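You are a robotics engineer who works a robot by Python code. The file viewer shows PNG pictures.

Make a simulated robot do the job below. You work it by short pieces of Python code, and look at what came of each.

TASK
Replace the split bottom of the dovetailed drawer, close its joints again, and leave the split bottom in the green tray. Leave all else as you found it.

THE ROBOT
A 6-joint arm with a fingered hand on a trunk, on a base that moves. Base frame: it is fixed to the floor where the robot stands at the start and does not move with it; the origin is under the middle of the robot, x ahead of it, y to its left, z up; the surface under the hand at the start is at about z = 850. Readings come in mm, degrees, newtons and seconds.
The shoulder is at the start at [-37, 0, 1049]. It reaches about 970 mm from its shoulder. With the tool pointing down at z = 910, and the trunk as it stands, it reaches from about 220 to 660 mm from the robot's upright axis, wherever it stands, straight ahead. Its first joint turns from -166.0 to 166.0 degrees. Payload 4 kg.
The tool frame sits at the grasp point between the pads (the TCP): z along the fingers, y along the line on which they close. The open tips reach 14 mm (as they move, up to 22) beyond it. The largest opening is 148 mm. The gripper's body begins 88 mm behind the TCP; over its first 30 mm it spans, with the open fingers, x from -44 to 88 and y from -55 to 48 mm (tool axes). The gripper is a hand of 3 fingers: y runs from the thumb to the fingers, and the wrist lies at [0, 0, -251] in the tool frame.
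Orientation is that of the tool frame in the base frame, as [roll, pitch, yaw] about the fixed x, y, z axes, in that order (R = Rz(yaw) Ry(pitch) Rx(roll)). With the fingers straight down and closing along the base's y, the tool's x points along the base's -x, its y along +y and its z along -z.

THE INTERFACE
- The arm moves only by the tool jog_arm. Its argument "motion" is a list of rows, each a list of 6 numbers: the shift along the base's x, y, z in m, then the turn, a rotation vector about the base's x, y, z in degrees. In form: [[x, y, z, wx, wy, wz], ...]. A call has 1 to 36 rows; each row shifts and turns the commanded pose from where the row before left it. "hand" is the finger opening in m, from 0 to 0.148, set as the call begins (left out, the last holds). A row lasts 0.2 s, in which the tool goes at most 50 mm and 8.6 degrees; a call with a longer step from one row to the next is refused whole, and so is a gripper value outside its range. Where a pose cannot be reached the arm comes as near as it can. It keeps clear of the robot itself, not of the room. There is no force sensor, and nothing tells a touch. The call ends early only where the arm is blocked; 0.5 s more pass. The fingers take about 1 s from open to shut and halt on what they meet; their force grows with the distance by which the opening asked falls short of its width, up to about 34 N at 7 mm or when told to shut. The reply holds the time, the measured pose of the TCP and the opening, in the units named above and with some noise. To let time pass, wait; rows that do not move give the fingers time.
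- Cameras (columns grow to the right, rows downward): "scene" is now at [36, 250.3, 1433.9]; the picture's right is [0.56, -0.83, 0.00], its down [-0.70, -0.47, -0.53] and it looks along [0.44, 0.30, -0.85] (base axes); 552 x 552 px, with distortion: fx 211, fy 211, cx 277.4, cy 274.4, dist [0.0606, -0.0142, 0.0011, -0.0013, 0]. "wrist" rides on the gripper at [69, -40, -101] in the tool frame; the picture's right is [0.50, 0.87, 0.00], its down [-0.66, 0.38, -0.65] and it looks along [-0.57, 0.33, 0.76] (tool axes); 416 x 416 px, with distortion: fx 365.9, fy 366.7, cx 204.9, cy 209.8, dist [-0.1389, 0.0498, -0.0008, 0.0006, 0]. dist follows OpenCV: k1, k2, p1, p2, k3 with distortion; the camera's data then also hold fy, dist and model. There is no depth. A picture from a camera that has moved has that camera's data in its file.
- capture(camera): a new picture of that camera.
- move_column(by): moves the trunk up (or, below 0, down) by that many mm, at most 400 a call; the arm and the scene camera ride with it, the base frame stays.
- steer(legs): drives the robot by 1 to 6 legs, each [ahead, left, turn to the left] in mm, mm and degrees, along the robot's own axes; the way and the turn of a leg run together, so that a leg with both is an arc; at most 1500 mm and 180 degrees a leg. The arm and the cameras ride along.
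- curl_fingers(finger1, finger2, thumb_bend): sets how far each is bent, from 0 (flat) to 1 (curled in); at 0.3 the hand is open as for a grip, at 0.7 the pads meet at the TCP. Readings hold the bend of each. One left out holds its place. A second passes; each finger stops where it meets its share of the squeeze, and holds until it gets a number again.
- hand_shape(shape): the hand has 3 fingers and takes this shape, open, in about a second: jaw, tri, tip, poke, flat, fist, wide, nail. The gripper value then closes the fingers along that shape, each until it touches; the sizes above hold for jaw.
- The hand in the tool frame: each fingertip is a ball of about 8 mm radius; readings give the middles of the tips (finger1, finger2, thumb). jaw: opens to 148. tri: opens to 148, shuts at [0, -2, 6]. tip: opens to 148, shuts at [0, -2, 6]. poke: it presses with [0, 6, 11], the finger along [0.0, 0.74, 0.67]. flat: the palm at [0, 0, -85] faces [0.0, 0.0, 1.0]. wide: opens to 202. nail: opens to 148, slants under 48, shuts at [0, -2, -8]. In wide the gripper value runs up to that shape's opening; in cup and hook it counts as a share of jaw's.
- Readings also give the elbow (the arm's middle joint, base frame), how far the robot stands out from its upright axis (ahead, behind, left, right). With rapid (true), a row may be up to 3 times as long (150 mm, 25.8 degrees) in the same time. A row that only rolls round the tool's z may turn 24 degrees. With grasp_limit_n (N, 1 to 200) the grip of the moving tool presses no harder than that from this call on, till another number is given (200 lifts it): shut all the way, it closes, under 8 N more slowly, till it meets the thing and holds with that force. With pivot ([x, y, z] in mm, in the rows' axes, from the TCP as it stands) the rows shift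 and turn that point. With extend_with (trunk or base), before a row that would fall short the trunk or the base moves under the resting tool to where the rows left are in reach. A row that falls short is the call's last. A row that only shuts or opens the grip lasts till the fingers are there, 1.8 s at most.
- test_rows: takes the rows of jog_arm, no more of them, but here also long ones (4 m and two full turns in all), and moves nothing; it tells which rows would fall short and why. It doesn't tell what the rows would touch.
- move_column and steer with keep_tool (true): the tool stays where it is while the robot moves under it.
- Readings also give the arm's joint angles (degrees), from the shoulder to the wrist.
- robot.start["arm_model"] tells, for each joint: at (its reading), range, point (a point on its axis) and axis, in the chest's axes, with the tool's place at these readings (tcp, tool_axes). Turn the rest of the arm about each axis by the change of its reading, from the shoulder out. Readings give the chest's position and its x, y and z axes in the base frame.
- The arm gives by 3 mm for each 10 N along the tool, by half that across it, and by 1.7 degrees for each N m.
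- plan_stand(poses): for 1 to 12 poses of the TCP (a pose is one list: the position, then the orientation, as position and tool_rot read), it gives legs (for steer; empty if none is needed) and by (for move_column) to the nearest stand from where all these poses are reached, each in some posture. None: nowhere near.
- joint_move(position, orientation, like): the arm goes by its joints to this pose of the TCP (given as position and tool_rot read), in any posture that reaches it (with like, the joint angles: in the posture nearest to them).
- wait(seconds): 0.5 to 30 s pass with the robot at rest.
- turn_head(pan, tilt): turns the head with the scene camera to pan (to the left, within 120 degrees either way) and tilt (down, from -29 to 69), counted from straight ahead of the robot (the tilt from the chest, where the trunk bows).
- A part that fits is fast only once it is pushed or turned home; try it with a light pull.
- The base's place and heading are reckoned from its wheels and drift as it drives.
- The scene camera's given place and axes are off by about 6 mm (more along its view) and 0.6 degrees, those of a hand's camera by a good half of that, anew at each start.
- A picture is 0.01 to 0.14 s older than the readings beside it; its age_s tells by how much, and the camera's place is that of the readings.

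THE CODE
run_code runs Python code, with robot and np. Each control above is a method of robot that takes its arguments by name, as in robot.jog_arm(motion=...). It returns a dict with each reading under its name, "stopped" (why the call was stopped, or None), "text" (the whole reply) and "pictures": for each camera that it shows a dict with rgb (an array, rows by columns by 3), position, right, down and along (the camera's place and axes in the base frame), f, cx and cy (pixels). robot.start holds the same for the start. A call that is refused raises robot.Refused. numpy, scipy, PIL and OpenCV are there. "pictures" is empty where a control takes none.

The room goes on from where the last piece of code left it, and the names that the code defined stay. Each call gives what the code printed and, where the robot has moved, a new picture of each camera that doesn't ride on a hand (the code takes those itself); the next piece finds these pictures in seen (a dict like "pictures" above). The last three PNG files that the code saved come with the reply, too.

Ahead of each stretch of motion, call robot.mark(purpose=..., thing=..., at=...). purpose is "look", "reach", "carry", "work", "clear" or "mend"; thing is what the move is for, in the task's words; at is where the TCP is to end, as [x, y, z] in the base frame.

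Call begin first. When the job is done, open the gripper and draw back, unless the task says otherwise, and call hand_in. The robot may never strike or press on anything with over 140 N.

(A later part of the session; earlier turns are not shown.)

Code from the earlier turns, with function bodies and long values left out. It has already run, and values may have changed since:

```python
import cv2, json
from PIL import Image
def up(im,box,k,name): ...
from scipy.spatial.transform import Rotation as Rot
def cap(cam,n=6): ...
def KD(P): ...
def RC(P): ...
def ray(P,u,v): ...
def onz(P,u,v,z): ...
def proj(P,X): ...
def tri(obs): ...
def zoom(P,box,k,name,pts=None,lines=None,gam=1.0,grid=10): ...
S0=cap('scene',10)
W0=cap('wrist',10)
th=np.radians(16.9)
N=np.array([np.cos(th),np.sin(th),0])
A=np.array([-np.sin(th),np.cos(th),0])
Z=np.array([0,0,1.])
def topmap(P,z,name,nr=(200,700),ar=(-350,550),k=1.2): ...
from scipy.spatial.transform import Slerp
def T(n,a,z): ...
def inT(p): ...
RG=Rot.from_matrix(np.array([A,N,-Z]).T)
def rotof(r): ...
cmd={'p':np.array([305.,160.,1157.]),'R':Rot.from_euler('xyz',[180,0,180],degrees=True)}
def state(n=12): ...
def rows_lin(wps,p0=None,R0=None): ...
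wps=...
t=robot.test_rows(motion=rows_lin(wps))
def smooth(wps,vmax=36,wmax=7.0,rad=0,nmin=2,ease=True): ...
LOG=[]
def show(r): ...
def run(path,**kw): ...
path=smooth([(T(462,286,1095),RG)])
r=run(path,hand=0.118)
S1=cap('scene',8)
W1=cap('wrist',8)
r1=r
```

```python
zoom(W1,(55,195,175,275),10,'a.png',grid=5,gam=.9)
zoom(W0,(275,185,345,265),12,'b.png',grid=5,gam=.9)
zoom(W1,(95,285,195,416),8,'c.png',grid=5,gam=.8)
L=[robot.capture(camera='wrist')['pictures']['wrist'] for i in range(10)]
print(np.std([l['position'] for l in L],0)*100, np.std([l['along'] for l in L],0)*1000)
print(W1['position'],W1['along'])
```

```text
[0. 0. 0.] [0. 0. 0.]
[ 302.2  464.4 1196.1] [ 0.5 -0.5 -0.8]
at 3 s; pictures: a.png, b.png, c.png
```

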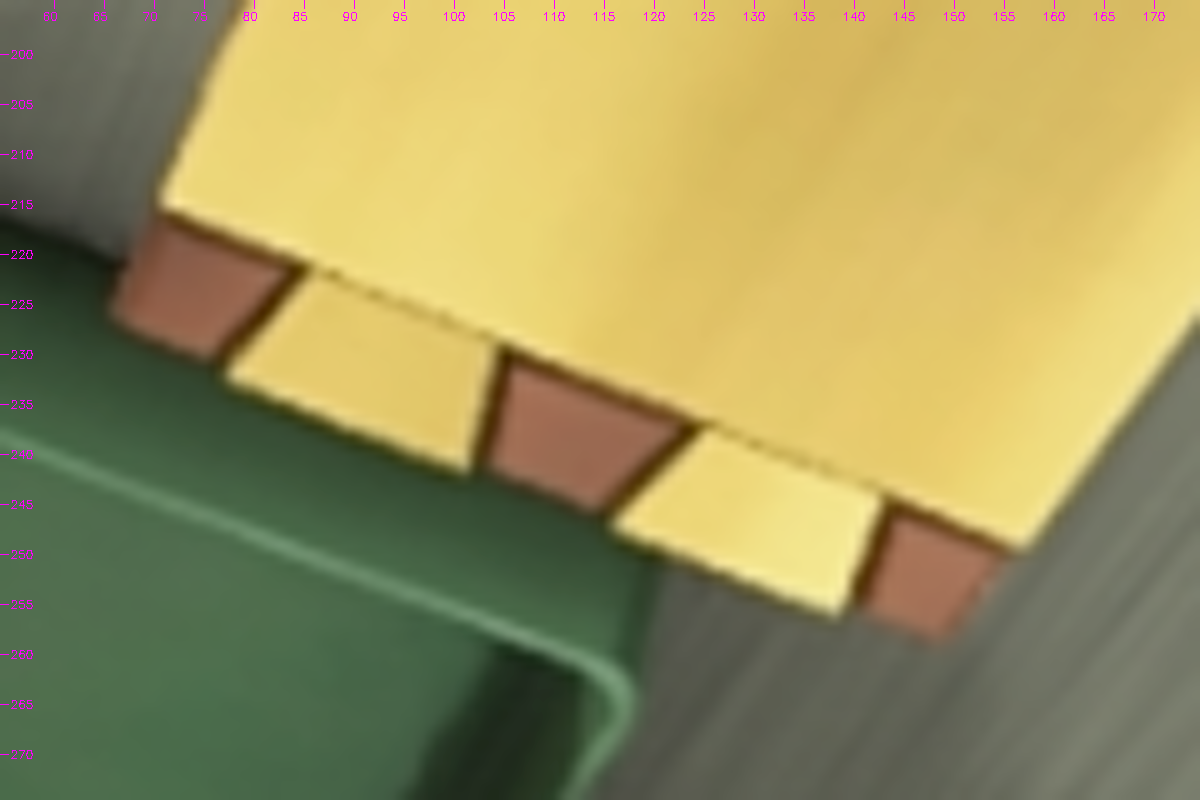

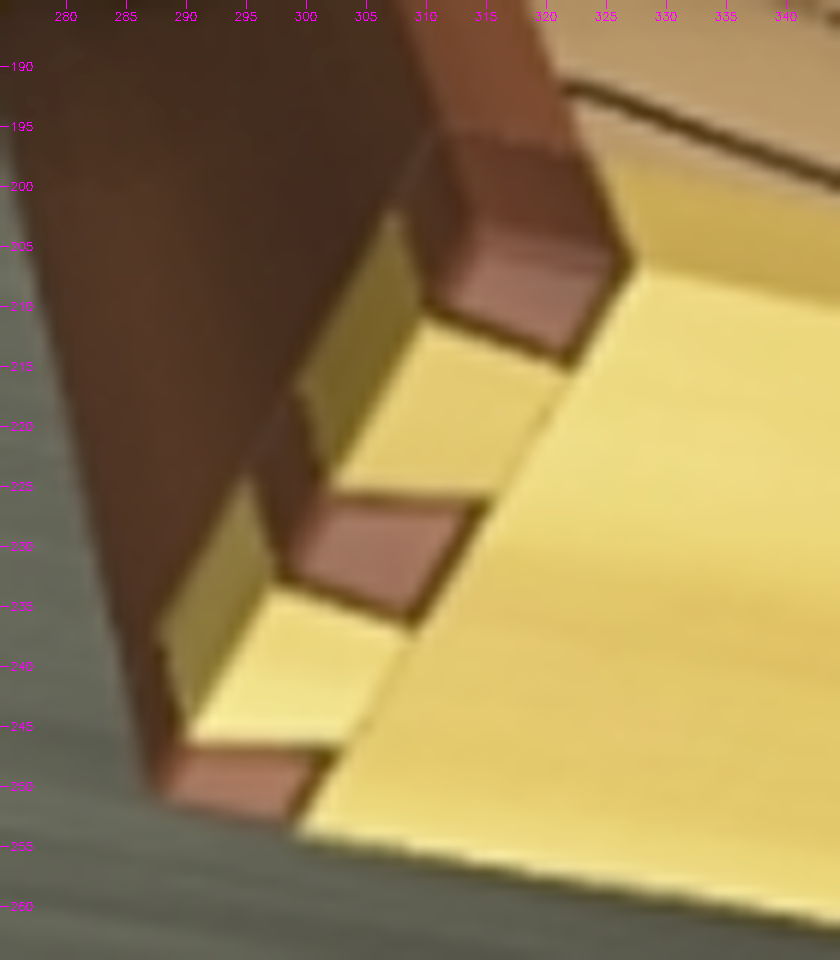

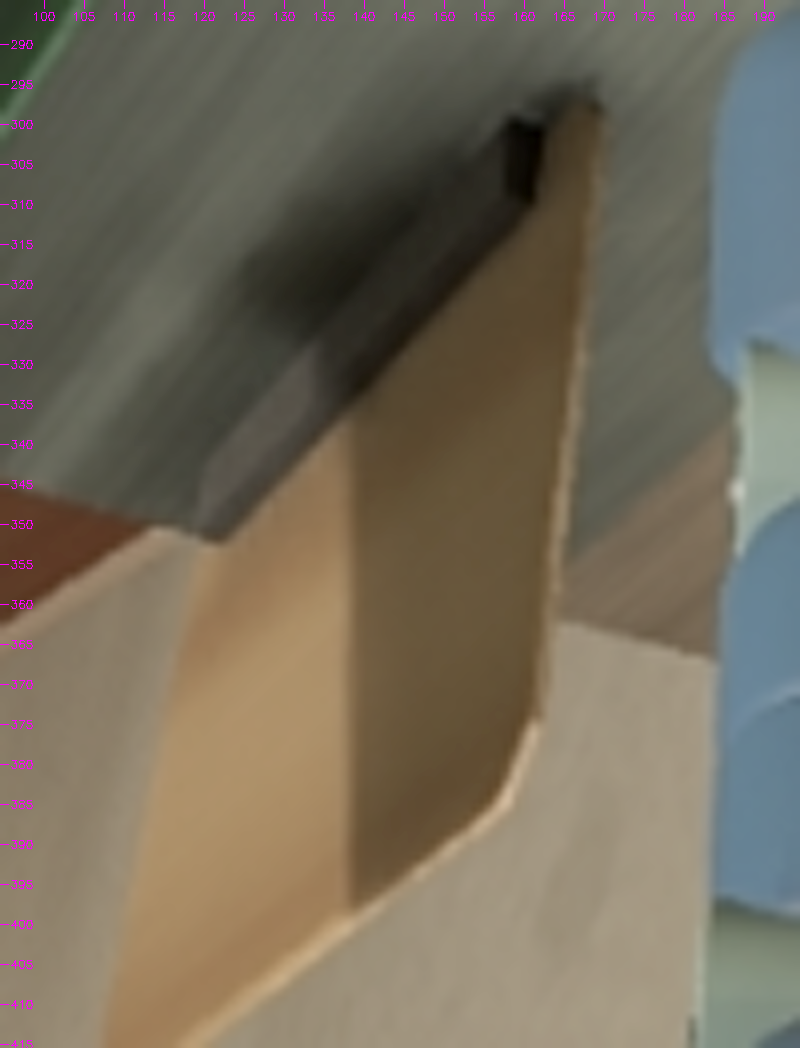

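```python
def px(box,k,X,Y): return (box[0]+(X+.5)/k-.5, box[1]+(Y+.5)/k-.5)
names=['s_nr','tN_rn','tN_on','tN_of','tN_rf','tF_rn','tF_on','tF_of','tF_rf','s_fr']
p1=[px((55,195),10,*q) for q in [(158,205),(311,264),(222,378),(472,474),(499,343),(705,425),(607,527),(840,620),(884,492),(1028,552)]]
p0=[px((275,185),12,*q) for q in [(637,262),(574,372),(424,316),(328,492),(497,497),(416,634),(274,581),(184,744),(345,748),(294,833)]]
for n,a,b in zip(names,p0,p1):
    X,e=tri([(W0,*a),(W1,*b)]); print(n,inT(X),e)
for P,r in [(W0,robot.start),(W1,r1)]:
    R=rotof(r); print(R.inv().apply(P['position']-r['position']), R.inv().apply(P['along'])*100)
def tipsW(r): return rotof(r).apply(r['fingertips'])+r['position']
def circ(P,c,rad):
    d=c-P['position']; d/=np.linalg.norm(d); u=np.cross(d,[0.1,0.2,1]); u/=np.linalg.norm(u); v=np.cross(d,u)
    t=np.linspace(0,2*np.pi,40); return proj(P,c+rad*(np.cos(t)[:,None]*u+np.sin(t)[:,None]*v))
zoom(W1,(0,0,416,416),2.5,'a.png',grid=20,lines=[circ(W1,c,8) for c in tipsW(r1)])
zoom(S1,(240,160,360,280),9,'b.png',grid=10,lines=[circ(S1,c,8) for c in tipsW(r1)])
zoom(S0,(360,200,530,330),6,'c.png',grid=10,lines=[circ(S0,c,8) for c in tipsW(robot.start)])
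```

```text
s_nr [ 425.2  188.9 1034.1] [array([-0.,  0.]), array([-0., -0.])]
tN_rn [ 435.2  188.9 1034.1] [array([ 0.1, -0.2]), array([0.2, 0.3])]
tN_on [ 433.   176.4 1034.1] [array([ 0., -0.]), array([0., 0.])]
tN_of [ 449.9  176.4 1034.2] [array([ 0., -0.]), array([0., 0.])]
tN_rf [ 447.6  188.6 1034.2] [array([ 0.1, -0.1]), array([0.1, 0.1])]
tF_rn [ 461.5  188.5 1034.3] [array([ 0.1, -0.1]), array([0.1, 0.2])]
tF_on [ 459.3  176.1 1034. ] [array([-0. ,  0.1]), array([-0.1, -0.1])]
tF_of [ 476.1  175.9 1034.4] [array([ 0.1, -0.1]), array([0.1, 0.1])]
tF_rf [ 474.   188.3 1034.1] [array([ 0.1, -0.3]), array([0.2, 0.4])]
s_fr [ 484.1  188.3 1034.1] [array([-0. ,  0.1]), array([-0.1, -0.1])]
[  68.   -38.4 -101.8] [-56.5  32.9  75.7]
[  68.9  -38.5 -100.4] [-56.7  32.9  75.5]
at 3 s; pictures: a.png, b.png, c.png
```

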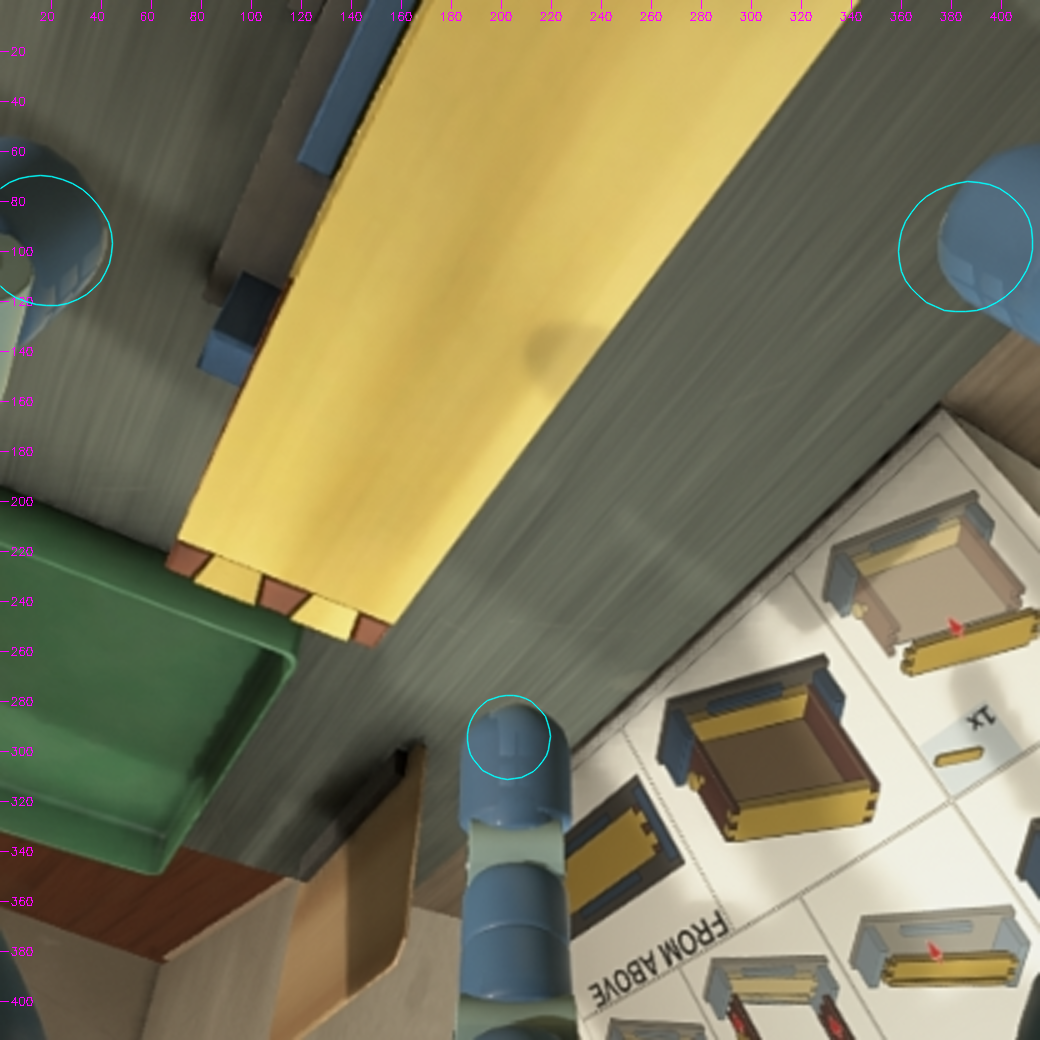

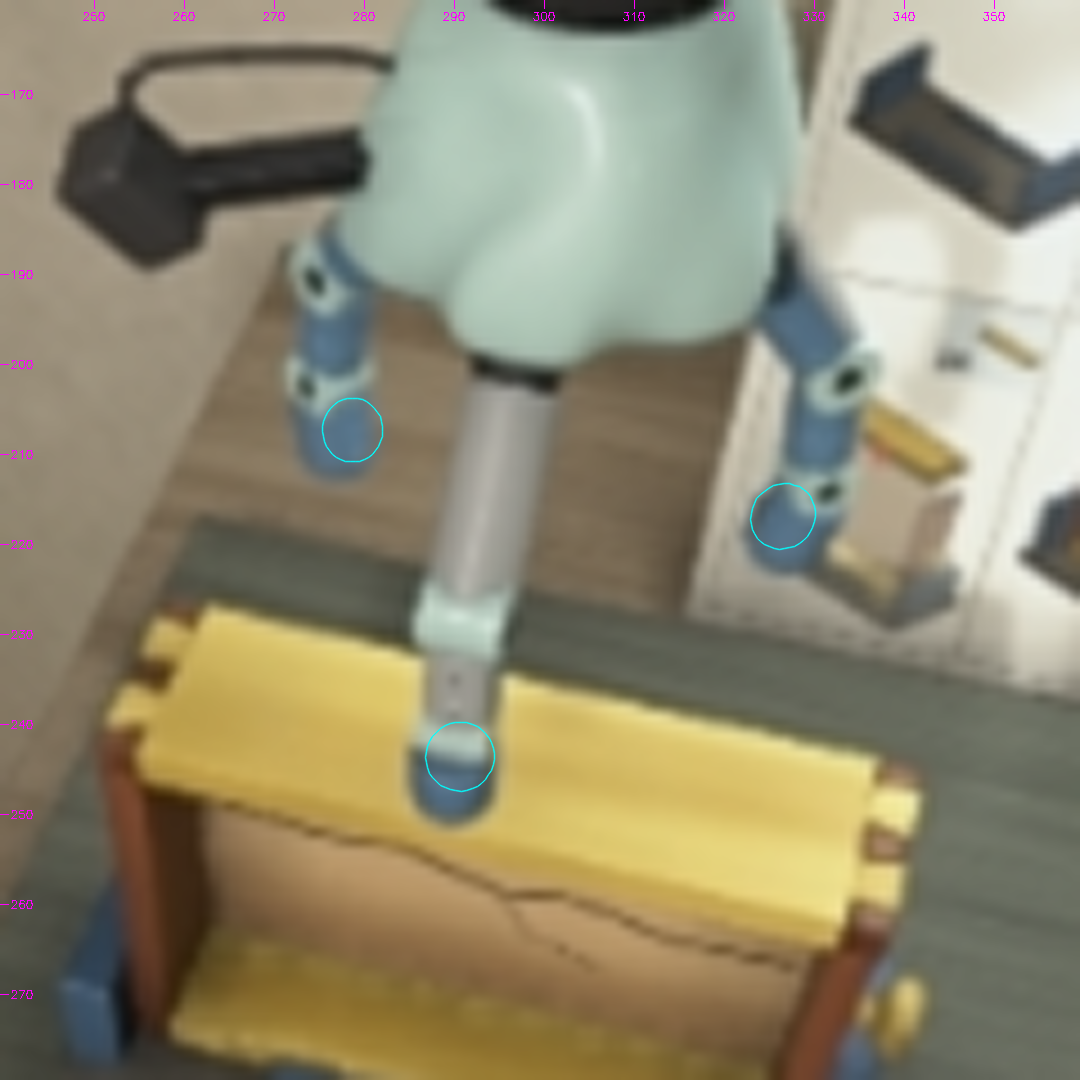

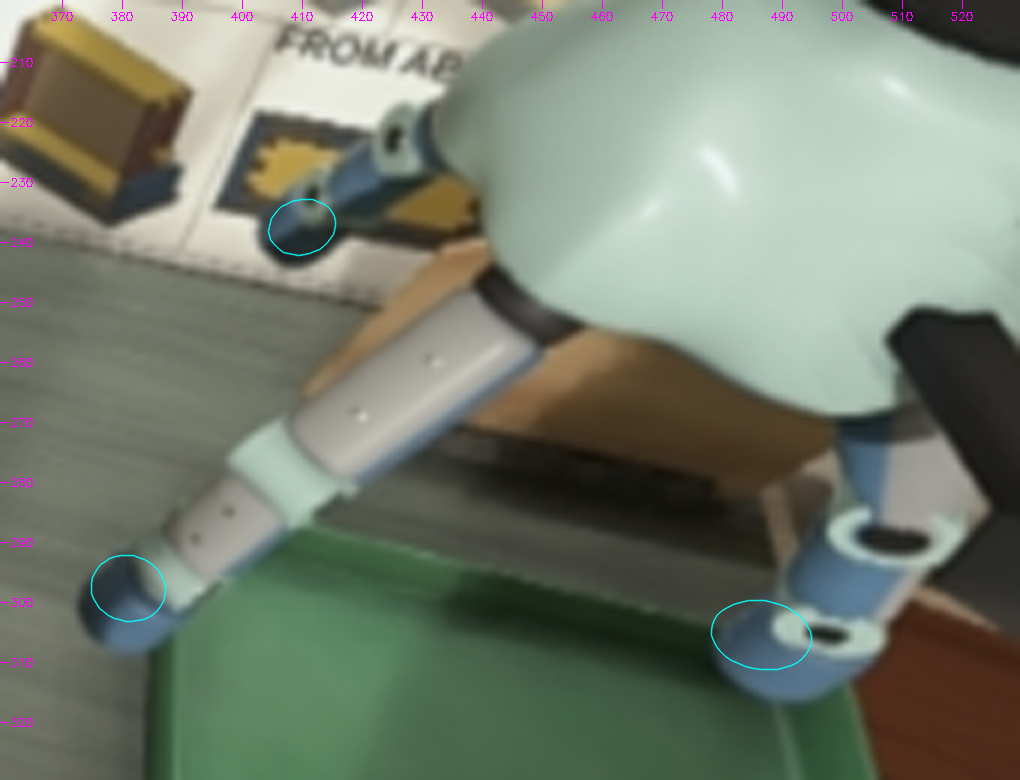

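```python
from scipy.ndimage import map_coordinates, gaussian_filter
from scipy.optimize import least_squares
np.set_printoptions(precision=2,suppress=True)
def edgepts(P,a,b,n=30,h=3,ch=None,sign=0):
    im=P['rgb'].astype(float); a=np.array(a,float);b=np.array(b,float)
    d=(b-a)/np.linalg.norm(b-a); nr=np.array([-d[1],d[0]]); out=[]
    s=np.arange(-h,h+.01,.2)
    for t in np.linspace(0,1,n):
        c=a+(b-a)*t; prof=0
        for o in (-1,0,1):
            q=c+o*d+s[:,None]*nr
            prof=prof+np.array([map_coordinates(im[...,k],[q[:,1],q[:,0]],order=3,mode='nearest',prefilter=True) if False else map_coordinates(im[...,k],[q[:,1],q[:,0]],order=1,mode='nearest') for k in range(3)]).T
        g=np.gradient(prof,axis=0)
        m=np.linalg.norm(g,axis=1) if ch is None else (g@np.array(ch))*(sign if sign else 1)
        if ch is not None and sign==0: m=np.abs(m)
        i=np.argmax(m); w=np.clip(m-0.4*m[i],0,None); w[np.abs(s-s[i])>1.6]=0
        out.append(c+nr*(w@s/w.sum()))
    return np.array(out)
def edge3(P,X0,X1,n=30,h=3,**kw):
    X=np.linspace(X0,X1,n); uv=proj(P,X); out=[]
    H,Wd=P['rgb'].shape[:2]
    for i in range(n):
        if not(3<uv[i,0]<Wd-4 and 3<uv[i,1]<H-4): continue
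        d=proj(P,X[i]+(np.array(X1)-X0)*1e-3)[0]-uv[i]
        out.append(edgepts(P,uv[i],uv[i]+d,1,h,**kw)[0])
    return np.array(out)
def lineT(P,E,z,axis=0):
    Q=inT(np.array([onz(P,*e,z) for e in E])); o=1-axis
    c=np.polyfit(Q[:,o],Q[:,axis],1); return np.degrees(np.arctan(c[0])),np.polyval(c,[190,286,380]) if axis==0 else np.polyval(c,[455]),np.std(Q[:,axis]-np.polyval(c,Q[:,o])),Q[:,o].min(),Q[:,o].max()
print('W1 far',lineT(W1,edge3(W1,T(484,195,1034.1),T(484,340,1034.1),h=5),1034.1))
print('W1 near',lineT(W1,edge3(W1,T(425.2,195,1034.1),T(425.2,340,1034.1),h=2.5),1034.1))
print('W0 far',lineT(W0,edge3(W0,T(484,195,1034.1),T(484,340,1034.1),h=4),1034.1))
print('W0 near',lineT(W0,edge3(W0,T(425.2,195,1034.1),T(425.2,340,1034.1),h=4),1034.1))
print('S0 far',lineT(S0,edge3(S0,T(481,195,1034.1),T(481,370,1034.1),h=3),1034.1))
print('S0 nearlow',lineT(S0,edge3(S0,T(421,195,1022),T(421,370,1022),h=1.5),1022))
print('S0 R',[inT(onz(S0,*q,1034.1)) for q in [(341.8,250),(340,258)]],'S0 L',[inT(onz(S0,*q,1034.1)) for q in [(256,230.5),(252.2,238)]])
# thickness
for q in [(600,150)]:
    d=ray(W0,*px((275,185),12,*q)); t=(425.2-W0['position']@N)/(d@N); print(inT(W0['position']+t*d))
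for q in [(640,167),(800,205)]:
    d=ray(W0,*px((275,185),12,*q)); t=(425.2-W0['position']@N)/(d@N); print(inT(W0['position']+t*d))
```

```text
W1 far (np.float64(0.7346759124126236), array([483.94, 485.17, 486.37]), np.float64(0.022543019841309072), np.float64(194.9926952706126), np.float64(339.9615666560016))
W1 near (np.float64(-0.2583034931739315), array([425.53, 425.09, 424.67]), np.float64(0.33470399927376115), np.float64(195.00168412012965), np.float64(319.99314342657107))
W0 far (np.float64(0.6520177414283823), array([483.9 , 485.  , 486.06]), np.float64(0.13343772586003727), np.float64(194.9387638423065), np.float64(310.6706967069586))
W0 near (np.float64(0.4097345594549982), array([425.71, 426.39, 427.07]), np.float64(0.038621582959605834), np.float64(195.17459766387958), np.float64(270.5433982981659))
S0 far (np.float64(0.3723519081557625), array([474.46, 475.08, 475.69]), np.float64(0.19808313978444447), np.float64(195.01207493263195), np.float64(369.16687165304944))
S0 nearlow (np.float64(-2.2035646150344133), array([424.63, 420.94, 417.32]), np.float64(2.893524061741453), np.float64(195.0580826994116), np.float64(369.5544313632576))
S0 R [array([ 458.59,  174.83, 1034.1 ]), array([ 433.5 ,  175.49, 1034.1 ])] S0 L [array([ 458.36,  393.74, 1034.1 ]), array([ 431.67,  394.13, 1034.1 ])]
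[ 425.2  189.4 1021.8]
[ 425.2   192.22 1022.89]
[ 425.2   204.67 1023.62]
at 3 s; pictures: none, as the robot has not moved
```

```python
C_side=T(455.7,285.2,1034.1)
OLD=(N.copy(),A.copy())
th=np.radians(16.35); N=np.array([np.cos(th),np.sin(th),0]); A=np.array([-np.sin(th),np.cos(th),0])
RG=Rot.from_matrix(np.array([A,N,-Z]).T)
print(inT(C_side))
G_side=C_side+12.5*N+0.5*Z
robot.mark(purpose='reach',thing='top side of the drawer',at=[float(x) for x in G_side])
r=run(smooth([(G_side+25*Z,RG),(G_side,RG)],vmax=18,rad=12))
r2=r;S2=cap('scene',6);W2=cap('wrist',6)
zoom(W2,(0,0,416,416),2.5,'a.png',grid=20,gam=.9,lines=[circ(W2,c,8) for c in tipsW(r2)])
zoom(S2,(240,190,360,310),9,'b.png',grid=10)
```

```text
[ 452.94  289.56 1034.1 ]
t 4.7 posT [ 467.42  288.17 1034.5 ] cmdT [ 465.44  289.56 1034.6 ] roterr [ 0.08 -0.29 -0.05] w 117.8 tips [[57.6, 33.9, 5.7], [-57.3, 33.6, 5.1], [0.7, -66.7, 5.9]] stopped None j [-49.1, 25.0, 0.0, 74.3, -8.4, 73.9, 34.7] chest [-66.5, -1.0, 1054.2]
at 5 s; pictures: scene, a.png, b.png
```

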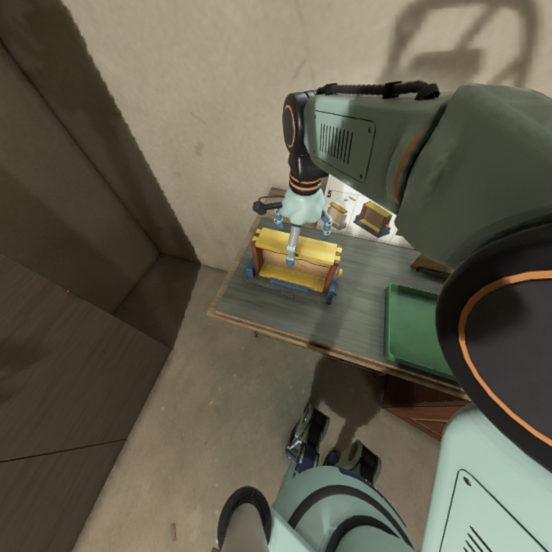

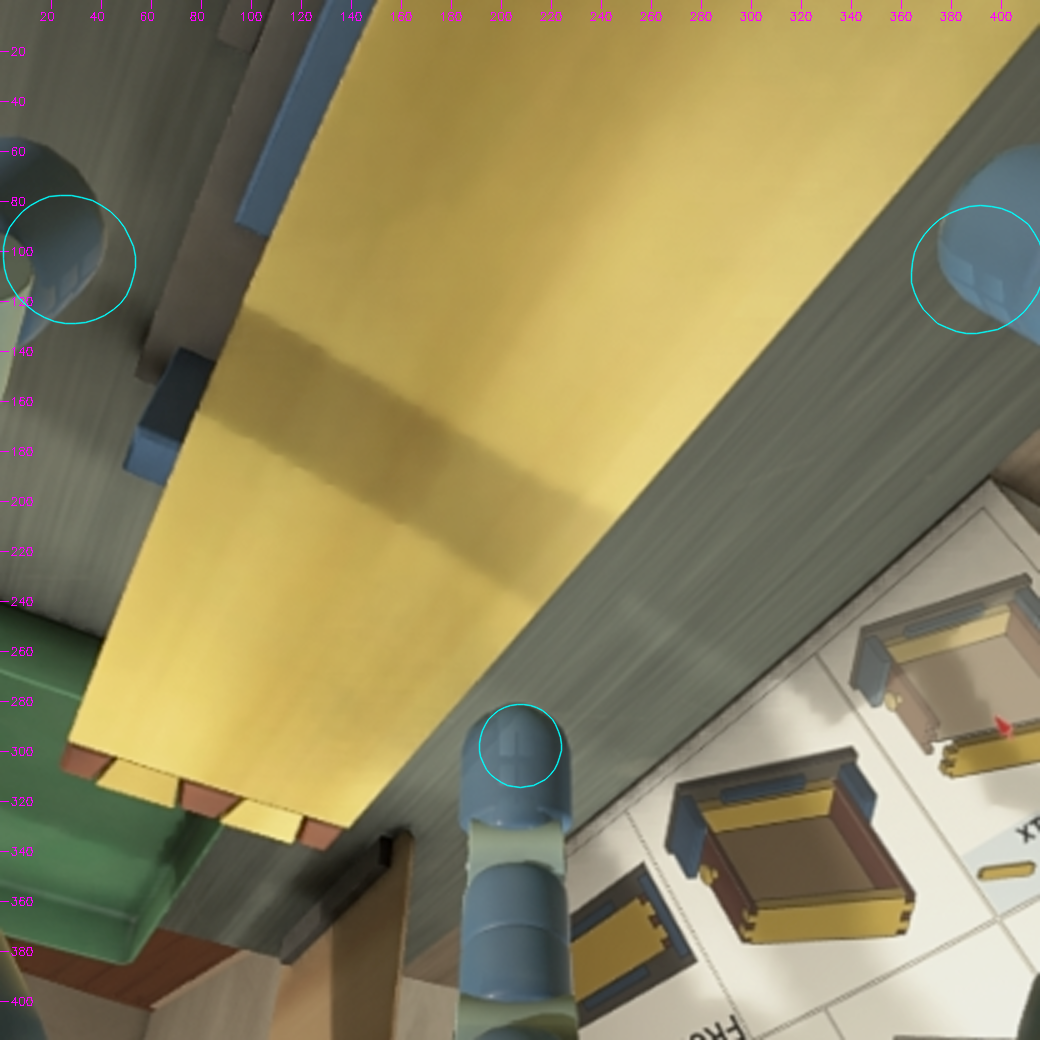

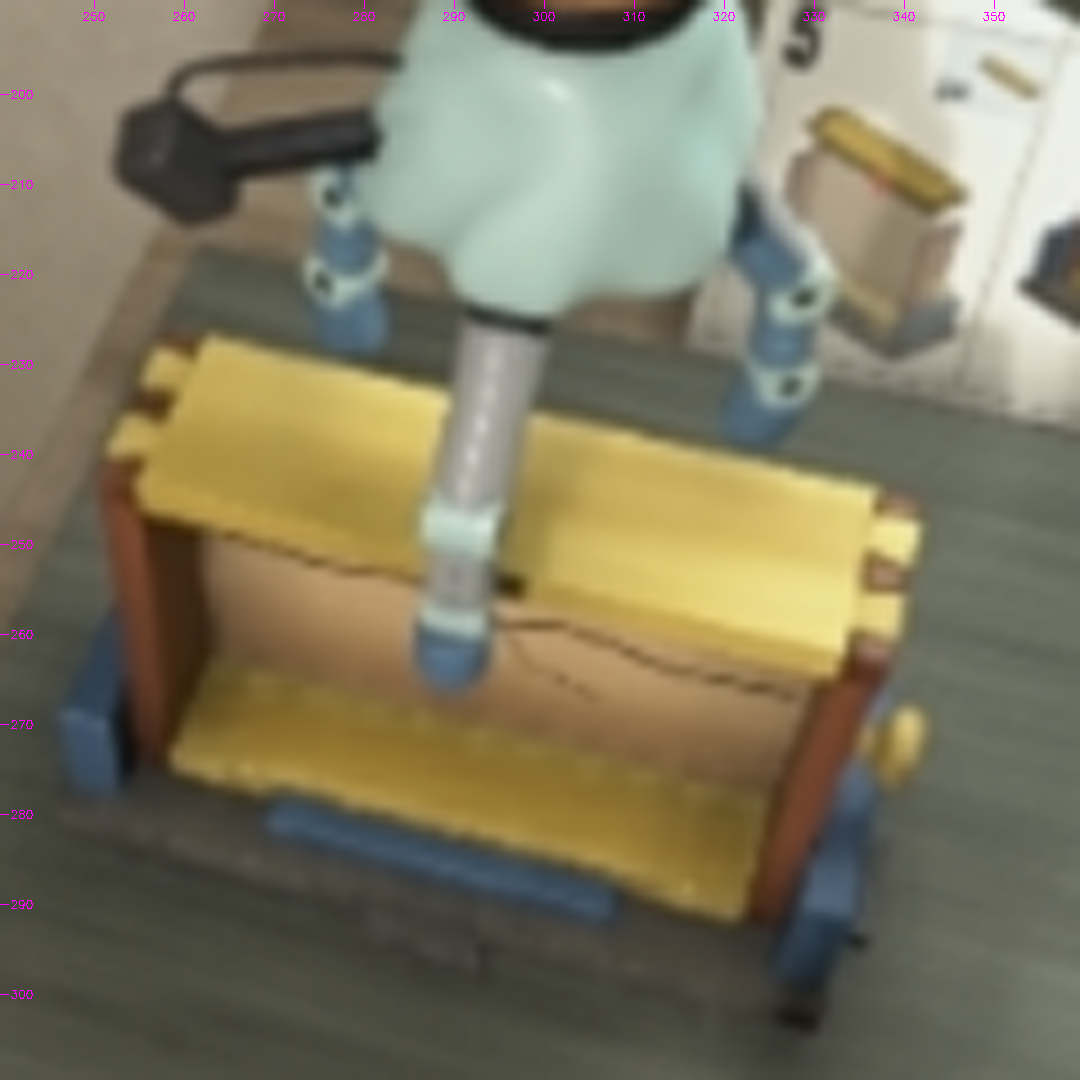

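```python
XS={n:tri([(W0,*a),(W1,*b)])[0] for n,a,b in zip(names,p0,p1)}
zoom(W2,(15,280,150,350),9,'a.png',grid=5,pts=proj(W2,list(XS.values())))
def camT(P,p,R):
    return R.inv().apply(P['position']-p), (R.inv()*Rot.from_matrix(RC(P).T))
for P,p,R in [(W0,np.array([305.,160.,1157.]),Rot.from_euler('xyz',[180,0,180],degrees=True)),(W2,cmd['p'],cmd['R']),(W2,np.array(r2['position']),rotof(r2)),(W1,np.array(r1['position']),rotof(r1))]:
    t,Rc=camT(P,p,R); print(t,Rc.as_rotvec(degrees=True))
print(inT(W1['position']),inT(W2['position']))
```

```text
[  68.1  -38.1 -101.6] [-37.04 -21.37  57.31]
[  68.98  -40.01 -100.  ] [-37.29 -21.37  57.35]
[  70.33  -41.53 -100.32] [-37.02 -21.5   57.23]
[  68.91  -38.48 -100.36] [-37.16 -21.3   57.38]
[ 420.71  360.55 1196.1 ] [ 425.43  358.54 1134.6 ]
at 5 s; pictures: a.png
```

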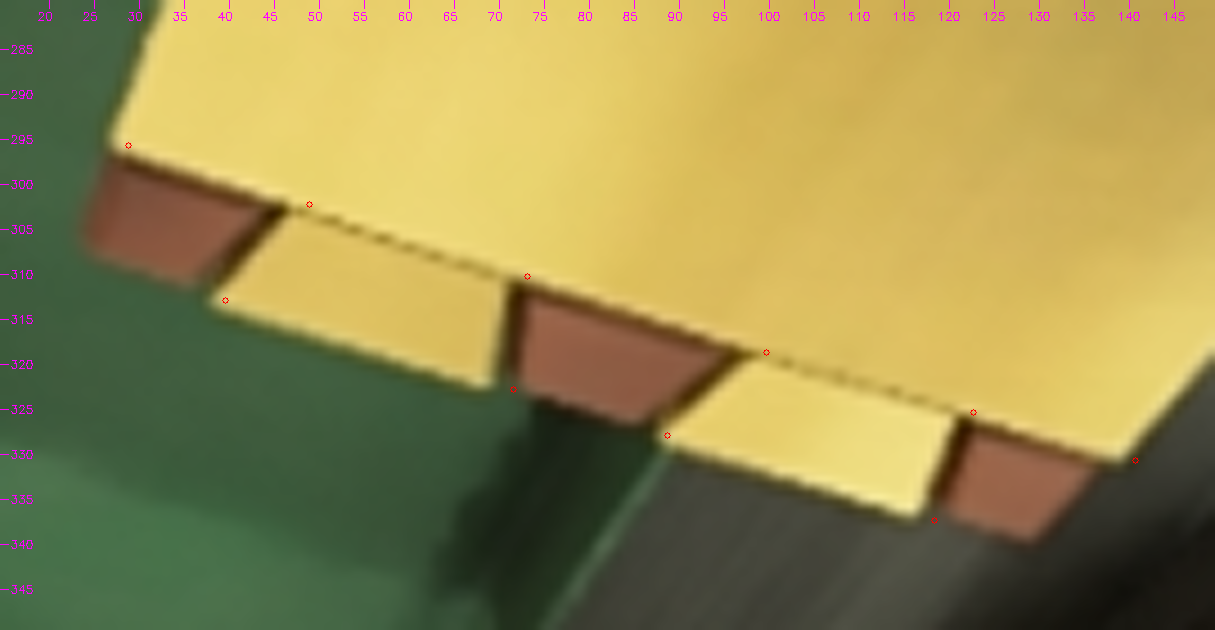

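```python
p2=[px((15,280),9,*q) for q in [(106,151),(291,208),(208,305),(493,391),(511,280),(755,356),(655,440),(919,519),(960,416),(1122,464)]]
def grip(w,**kw):
    r=robot.jog_arm(motion=[[0,0,0,0,0,0]],hand=w,**kw); LOG.append(r); show(r); return r
r=grip(0.0)
r3=r;S3=cap('scene',6);W3=cap('wrist',6)
print(r['bend'],inT(W3['position']),inT(W2['position']))
zoom(W3,(0,0,416,416),2.5,'a.png',grid=20,gam=.9,pts=proj(W3,list(XS.values())))
zoom(S3,(240,190,360,310),9,'b.png',grid=10)
```

```text
t 9.2 posT [ 467.45  288.27 1034.4 ] cmdT [ 465.44  289.56 1034.6 ] roterr [ 0.08 -0.29  0.05] w 51.2 tips [[9.5, 5.6, 6.0], [-6.2, 6.3, 7.6], [-0.2, -65.2, 5.5]] stopped None j [-49.2, 25.0, 0.0, 74.3, -8.4, 73.9, 34.7] chest [-66.5, -1.0, 1054.2]
[0.68, 0.7, 0.42] [ 425.33  358.88 1134.2 ] [ 425.43  358.54 1134.6 ]
at 9 s; pictures: scene, a.png, b.png
```

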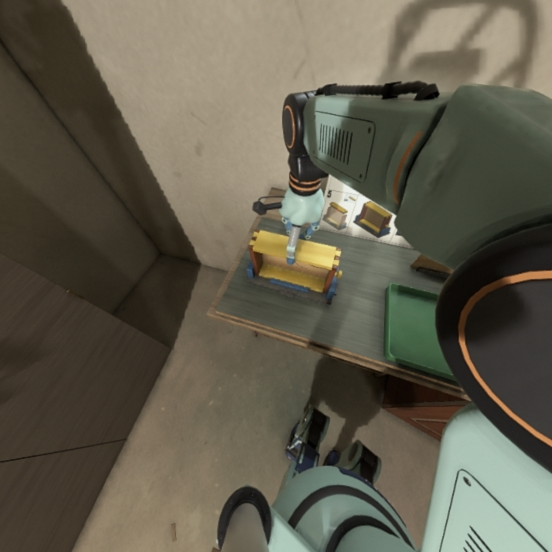

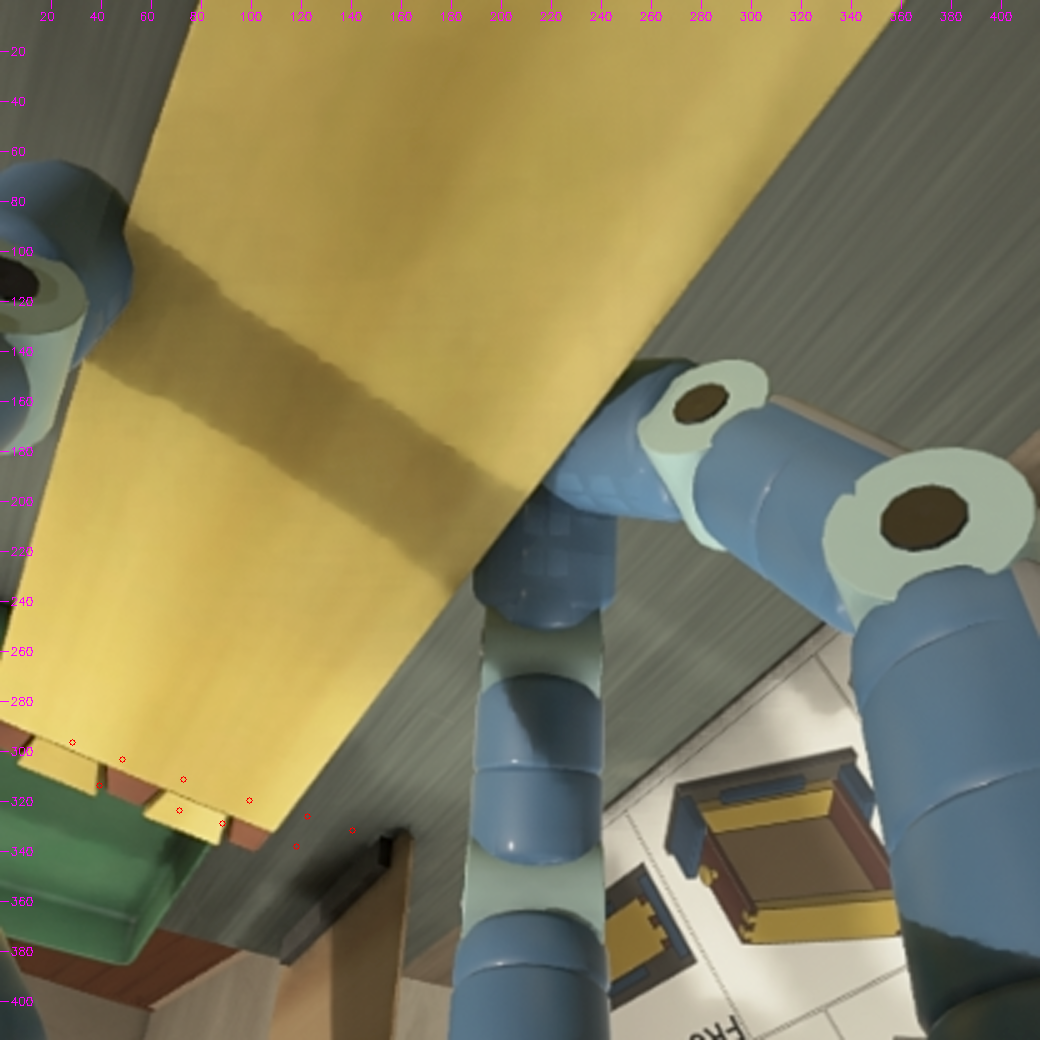

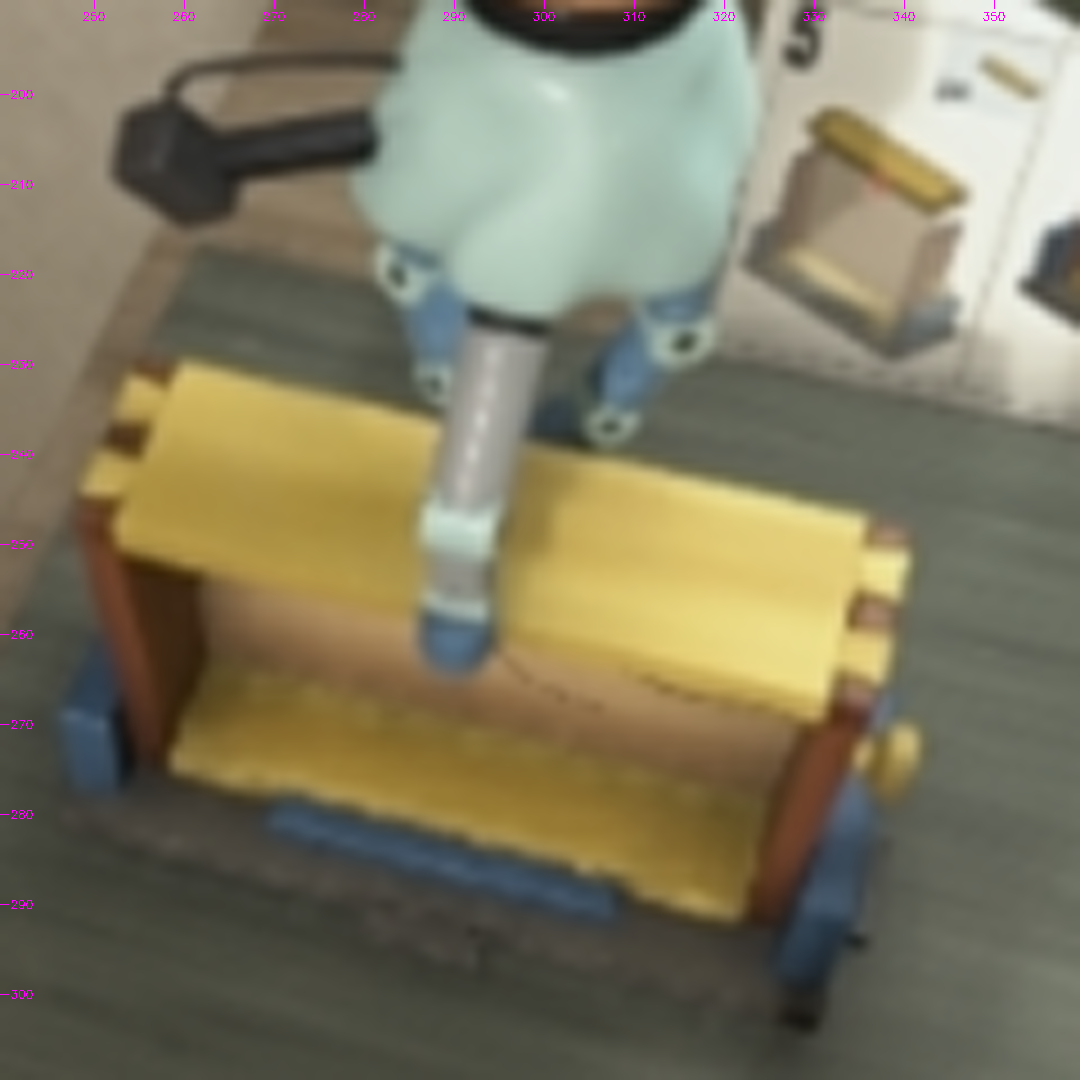

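```python
S3=cap('scene',20);W3=cap('wrist',10)
def side_by_side(Ps,box,k,name,gam=.8,vert=False):
    x0,y0,x1,y1=box
    ims=[(255*(cv2.resize(P['rgb'][y0:y1,x0:x1],None,fx=k,fy=k,interpolation=cv2.INTER_CUBIC)/255.)**gam).astype(np.uint8) for P in Ps]
    Image.fromarray(np.concatenate(ims,0 if vert else 1)).save(name)
side_by_side([S1,S3],(240,250,350,310),10,'a.png',gam=.7,vert=True)
d=np.abs(S3['rgb'].astype(float)-S2['rgb'].astype(float)*S3['rgb'].mean()/S2['rgb'].mean())
zoom(np.clip(d*5,0,255).astype(np.uint8),(240,220,350,310),10,'b.png')
zoom(W3,(0,270,135,350),9,'c.png',grid=5)
```

```text
at 9 s; pictures: a.png, b.png, c.png
```

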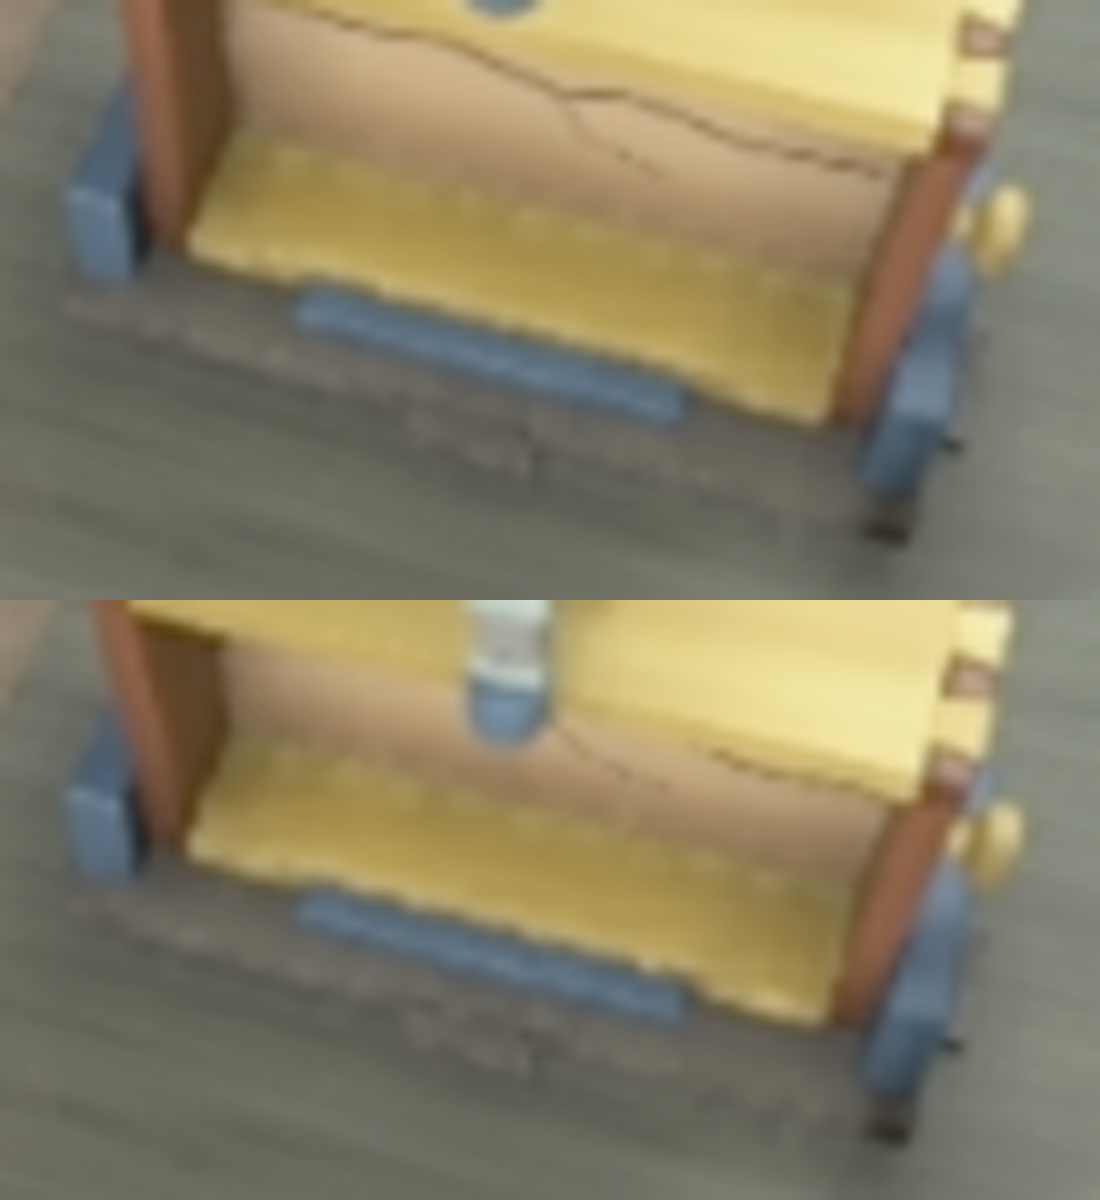

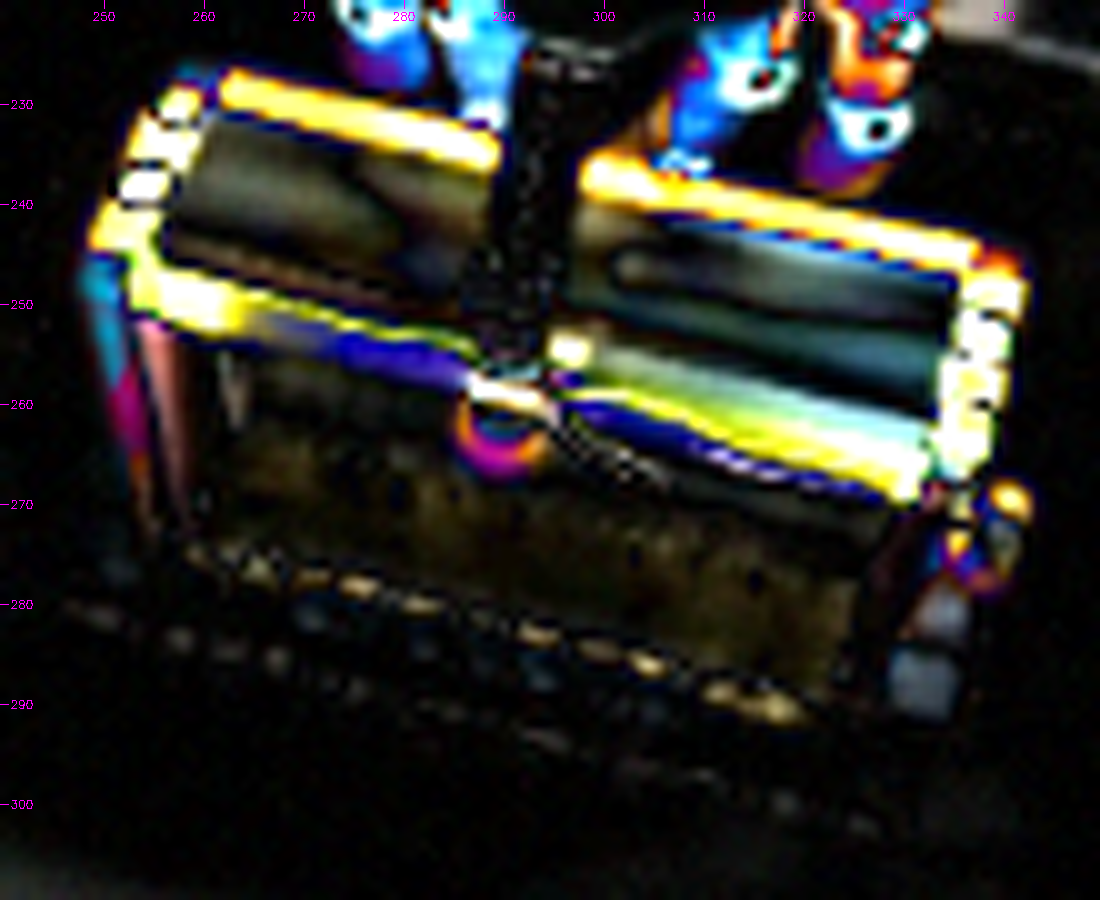

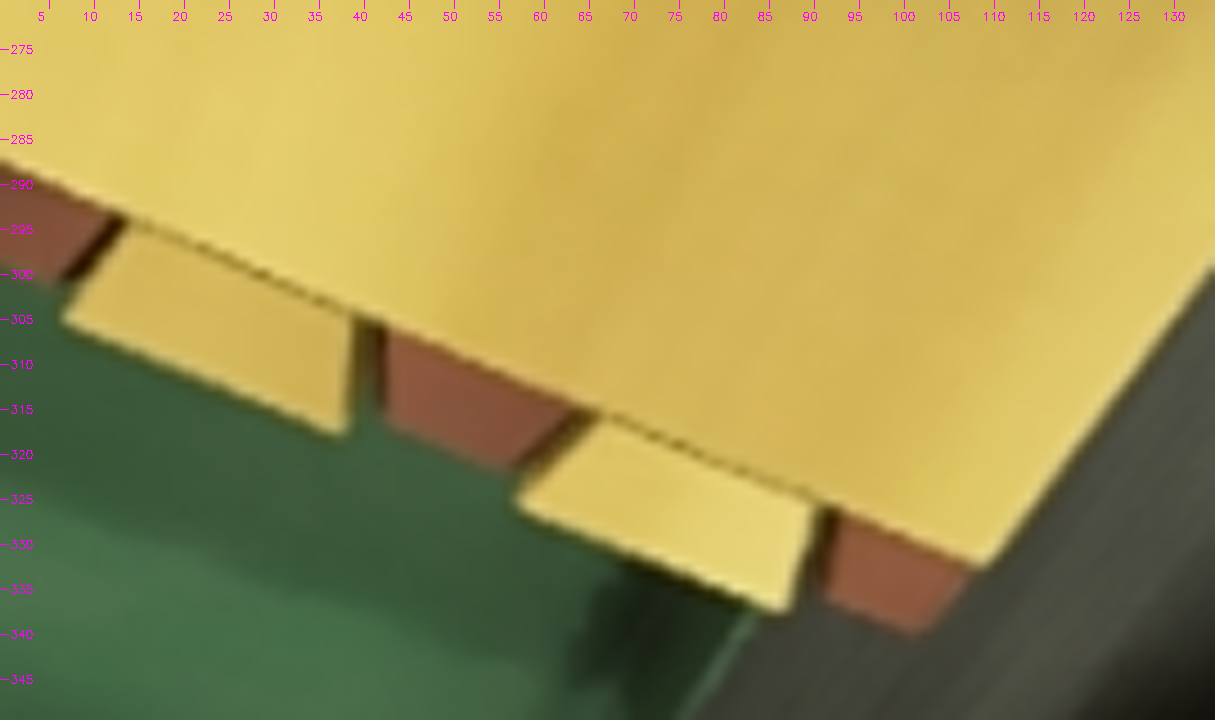

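```python
robot.mark(purpose='mend',thing='top side of the drawer',at=[float(x) for x in G_side])
r=grip(0.078)
r4=r;S4=cap('scene',10);W4=cap('wrist',6)
print(r['bend'],inT(W4['position']),inT(W2['position']))
zoom(W4,(0,0,416,416),2.5,'a.png',grid=20,gam=.9,pts=proj(W4,list(XS.values())))
zoom(S4,(240,190,360,310),9,'b.png',grid=10)
zoom(W4,(15,280,150,350),9,'c.png',grid=5,pts=p2)
```

```text
t 11.9 posT [ 467.38  288.39 1034.5 ] cmdT [ 465.44  289.56 1034.6 ] roterr [ 0.08 -0.29  0.05] w 71.8 tips [[32.2, 22.2, 5.3], [-32.3, 22.8, 5.0], [0.0, -48.2, 5.8]] stopped None j [-49.2, 25.0, 0.0, 74.3, -8.4, 73.9, 34.7] chest [-66.5, -1.0, 1054.2]
[0.54, 0.54, 0.48] [ 425.27  358.69 1134.6 ] [ 425.43  358.54 1134.6 ]
at 12 s; pictures: scene, a.png, b.png, c.png
```

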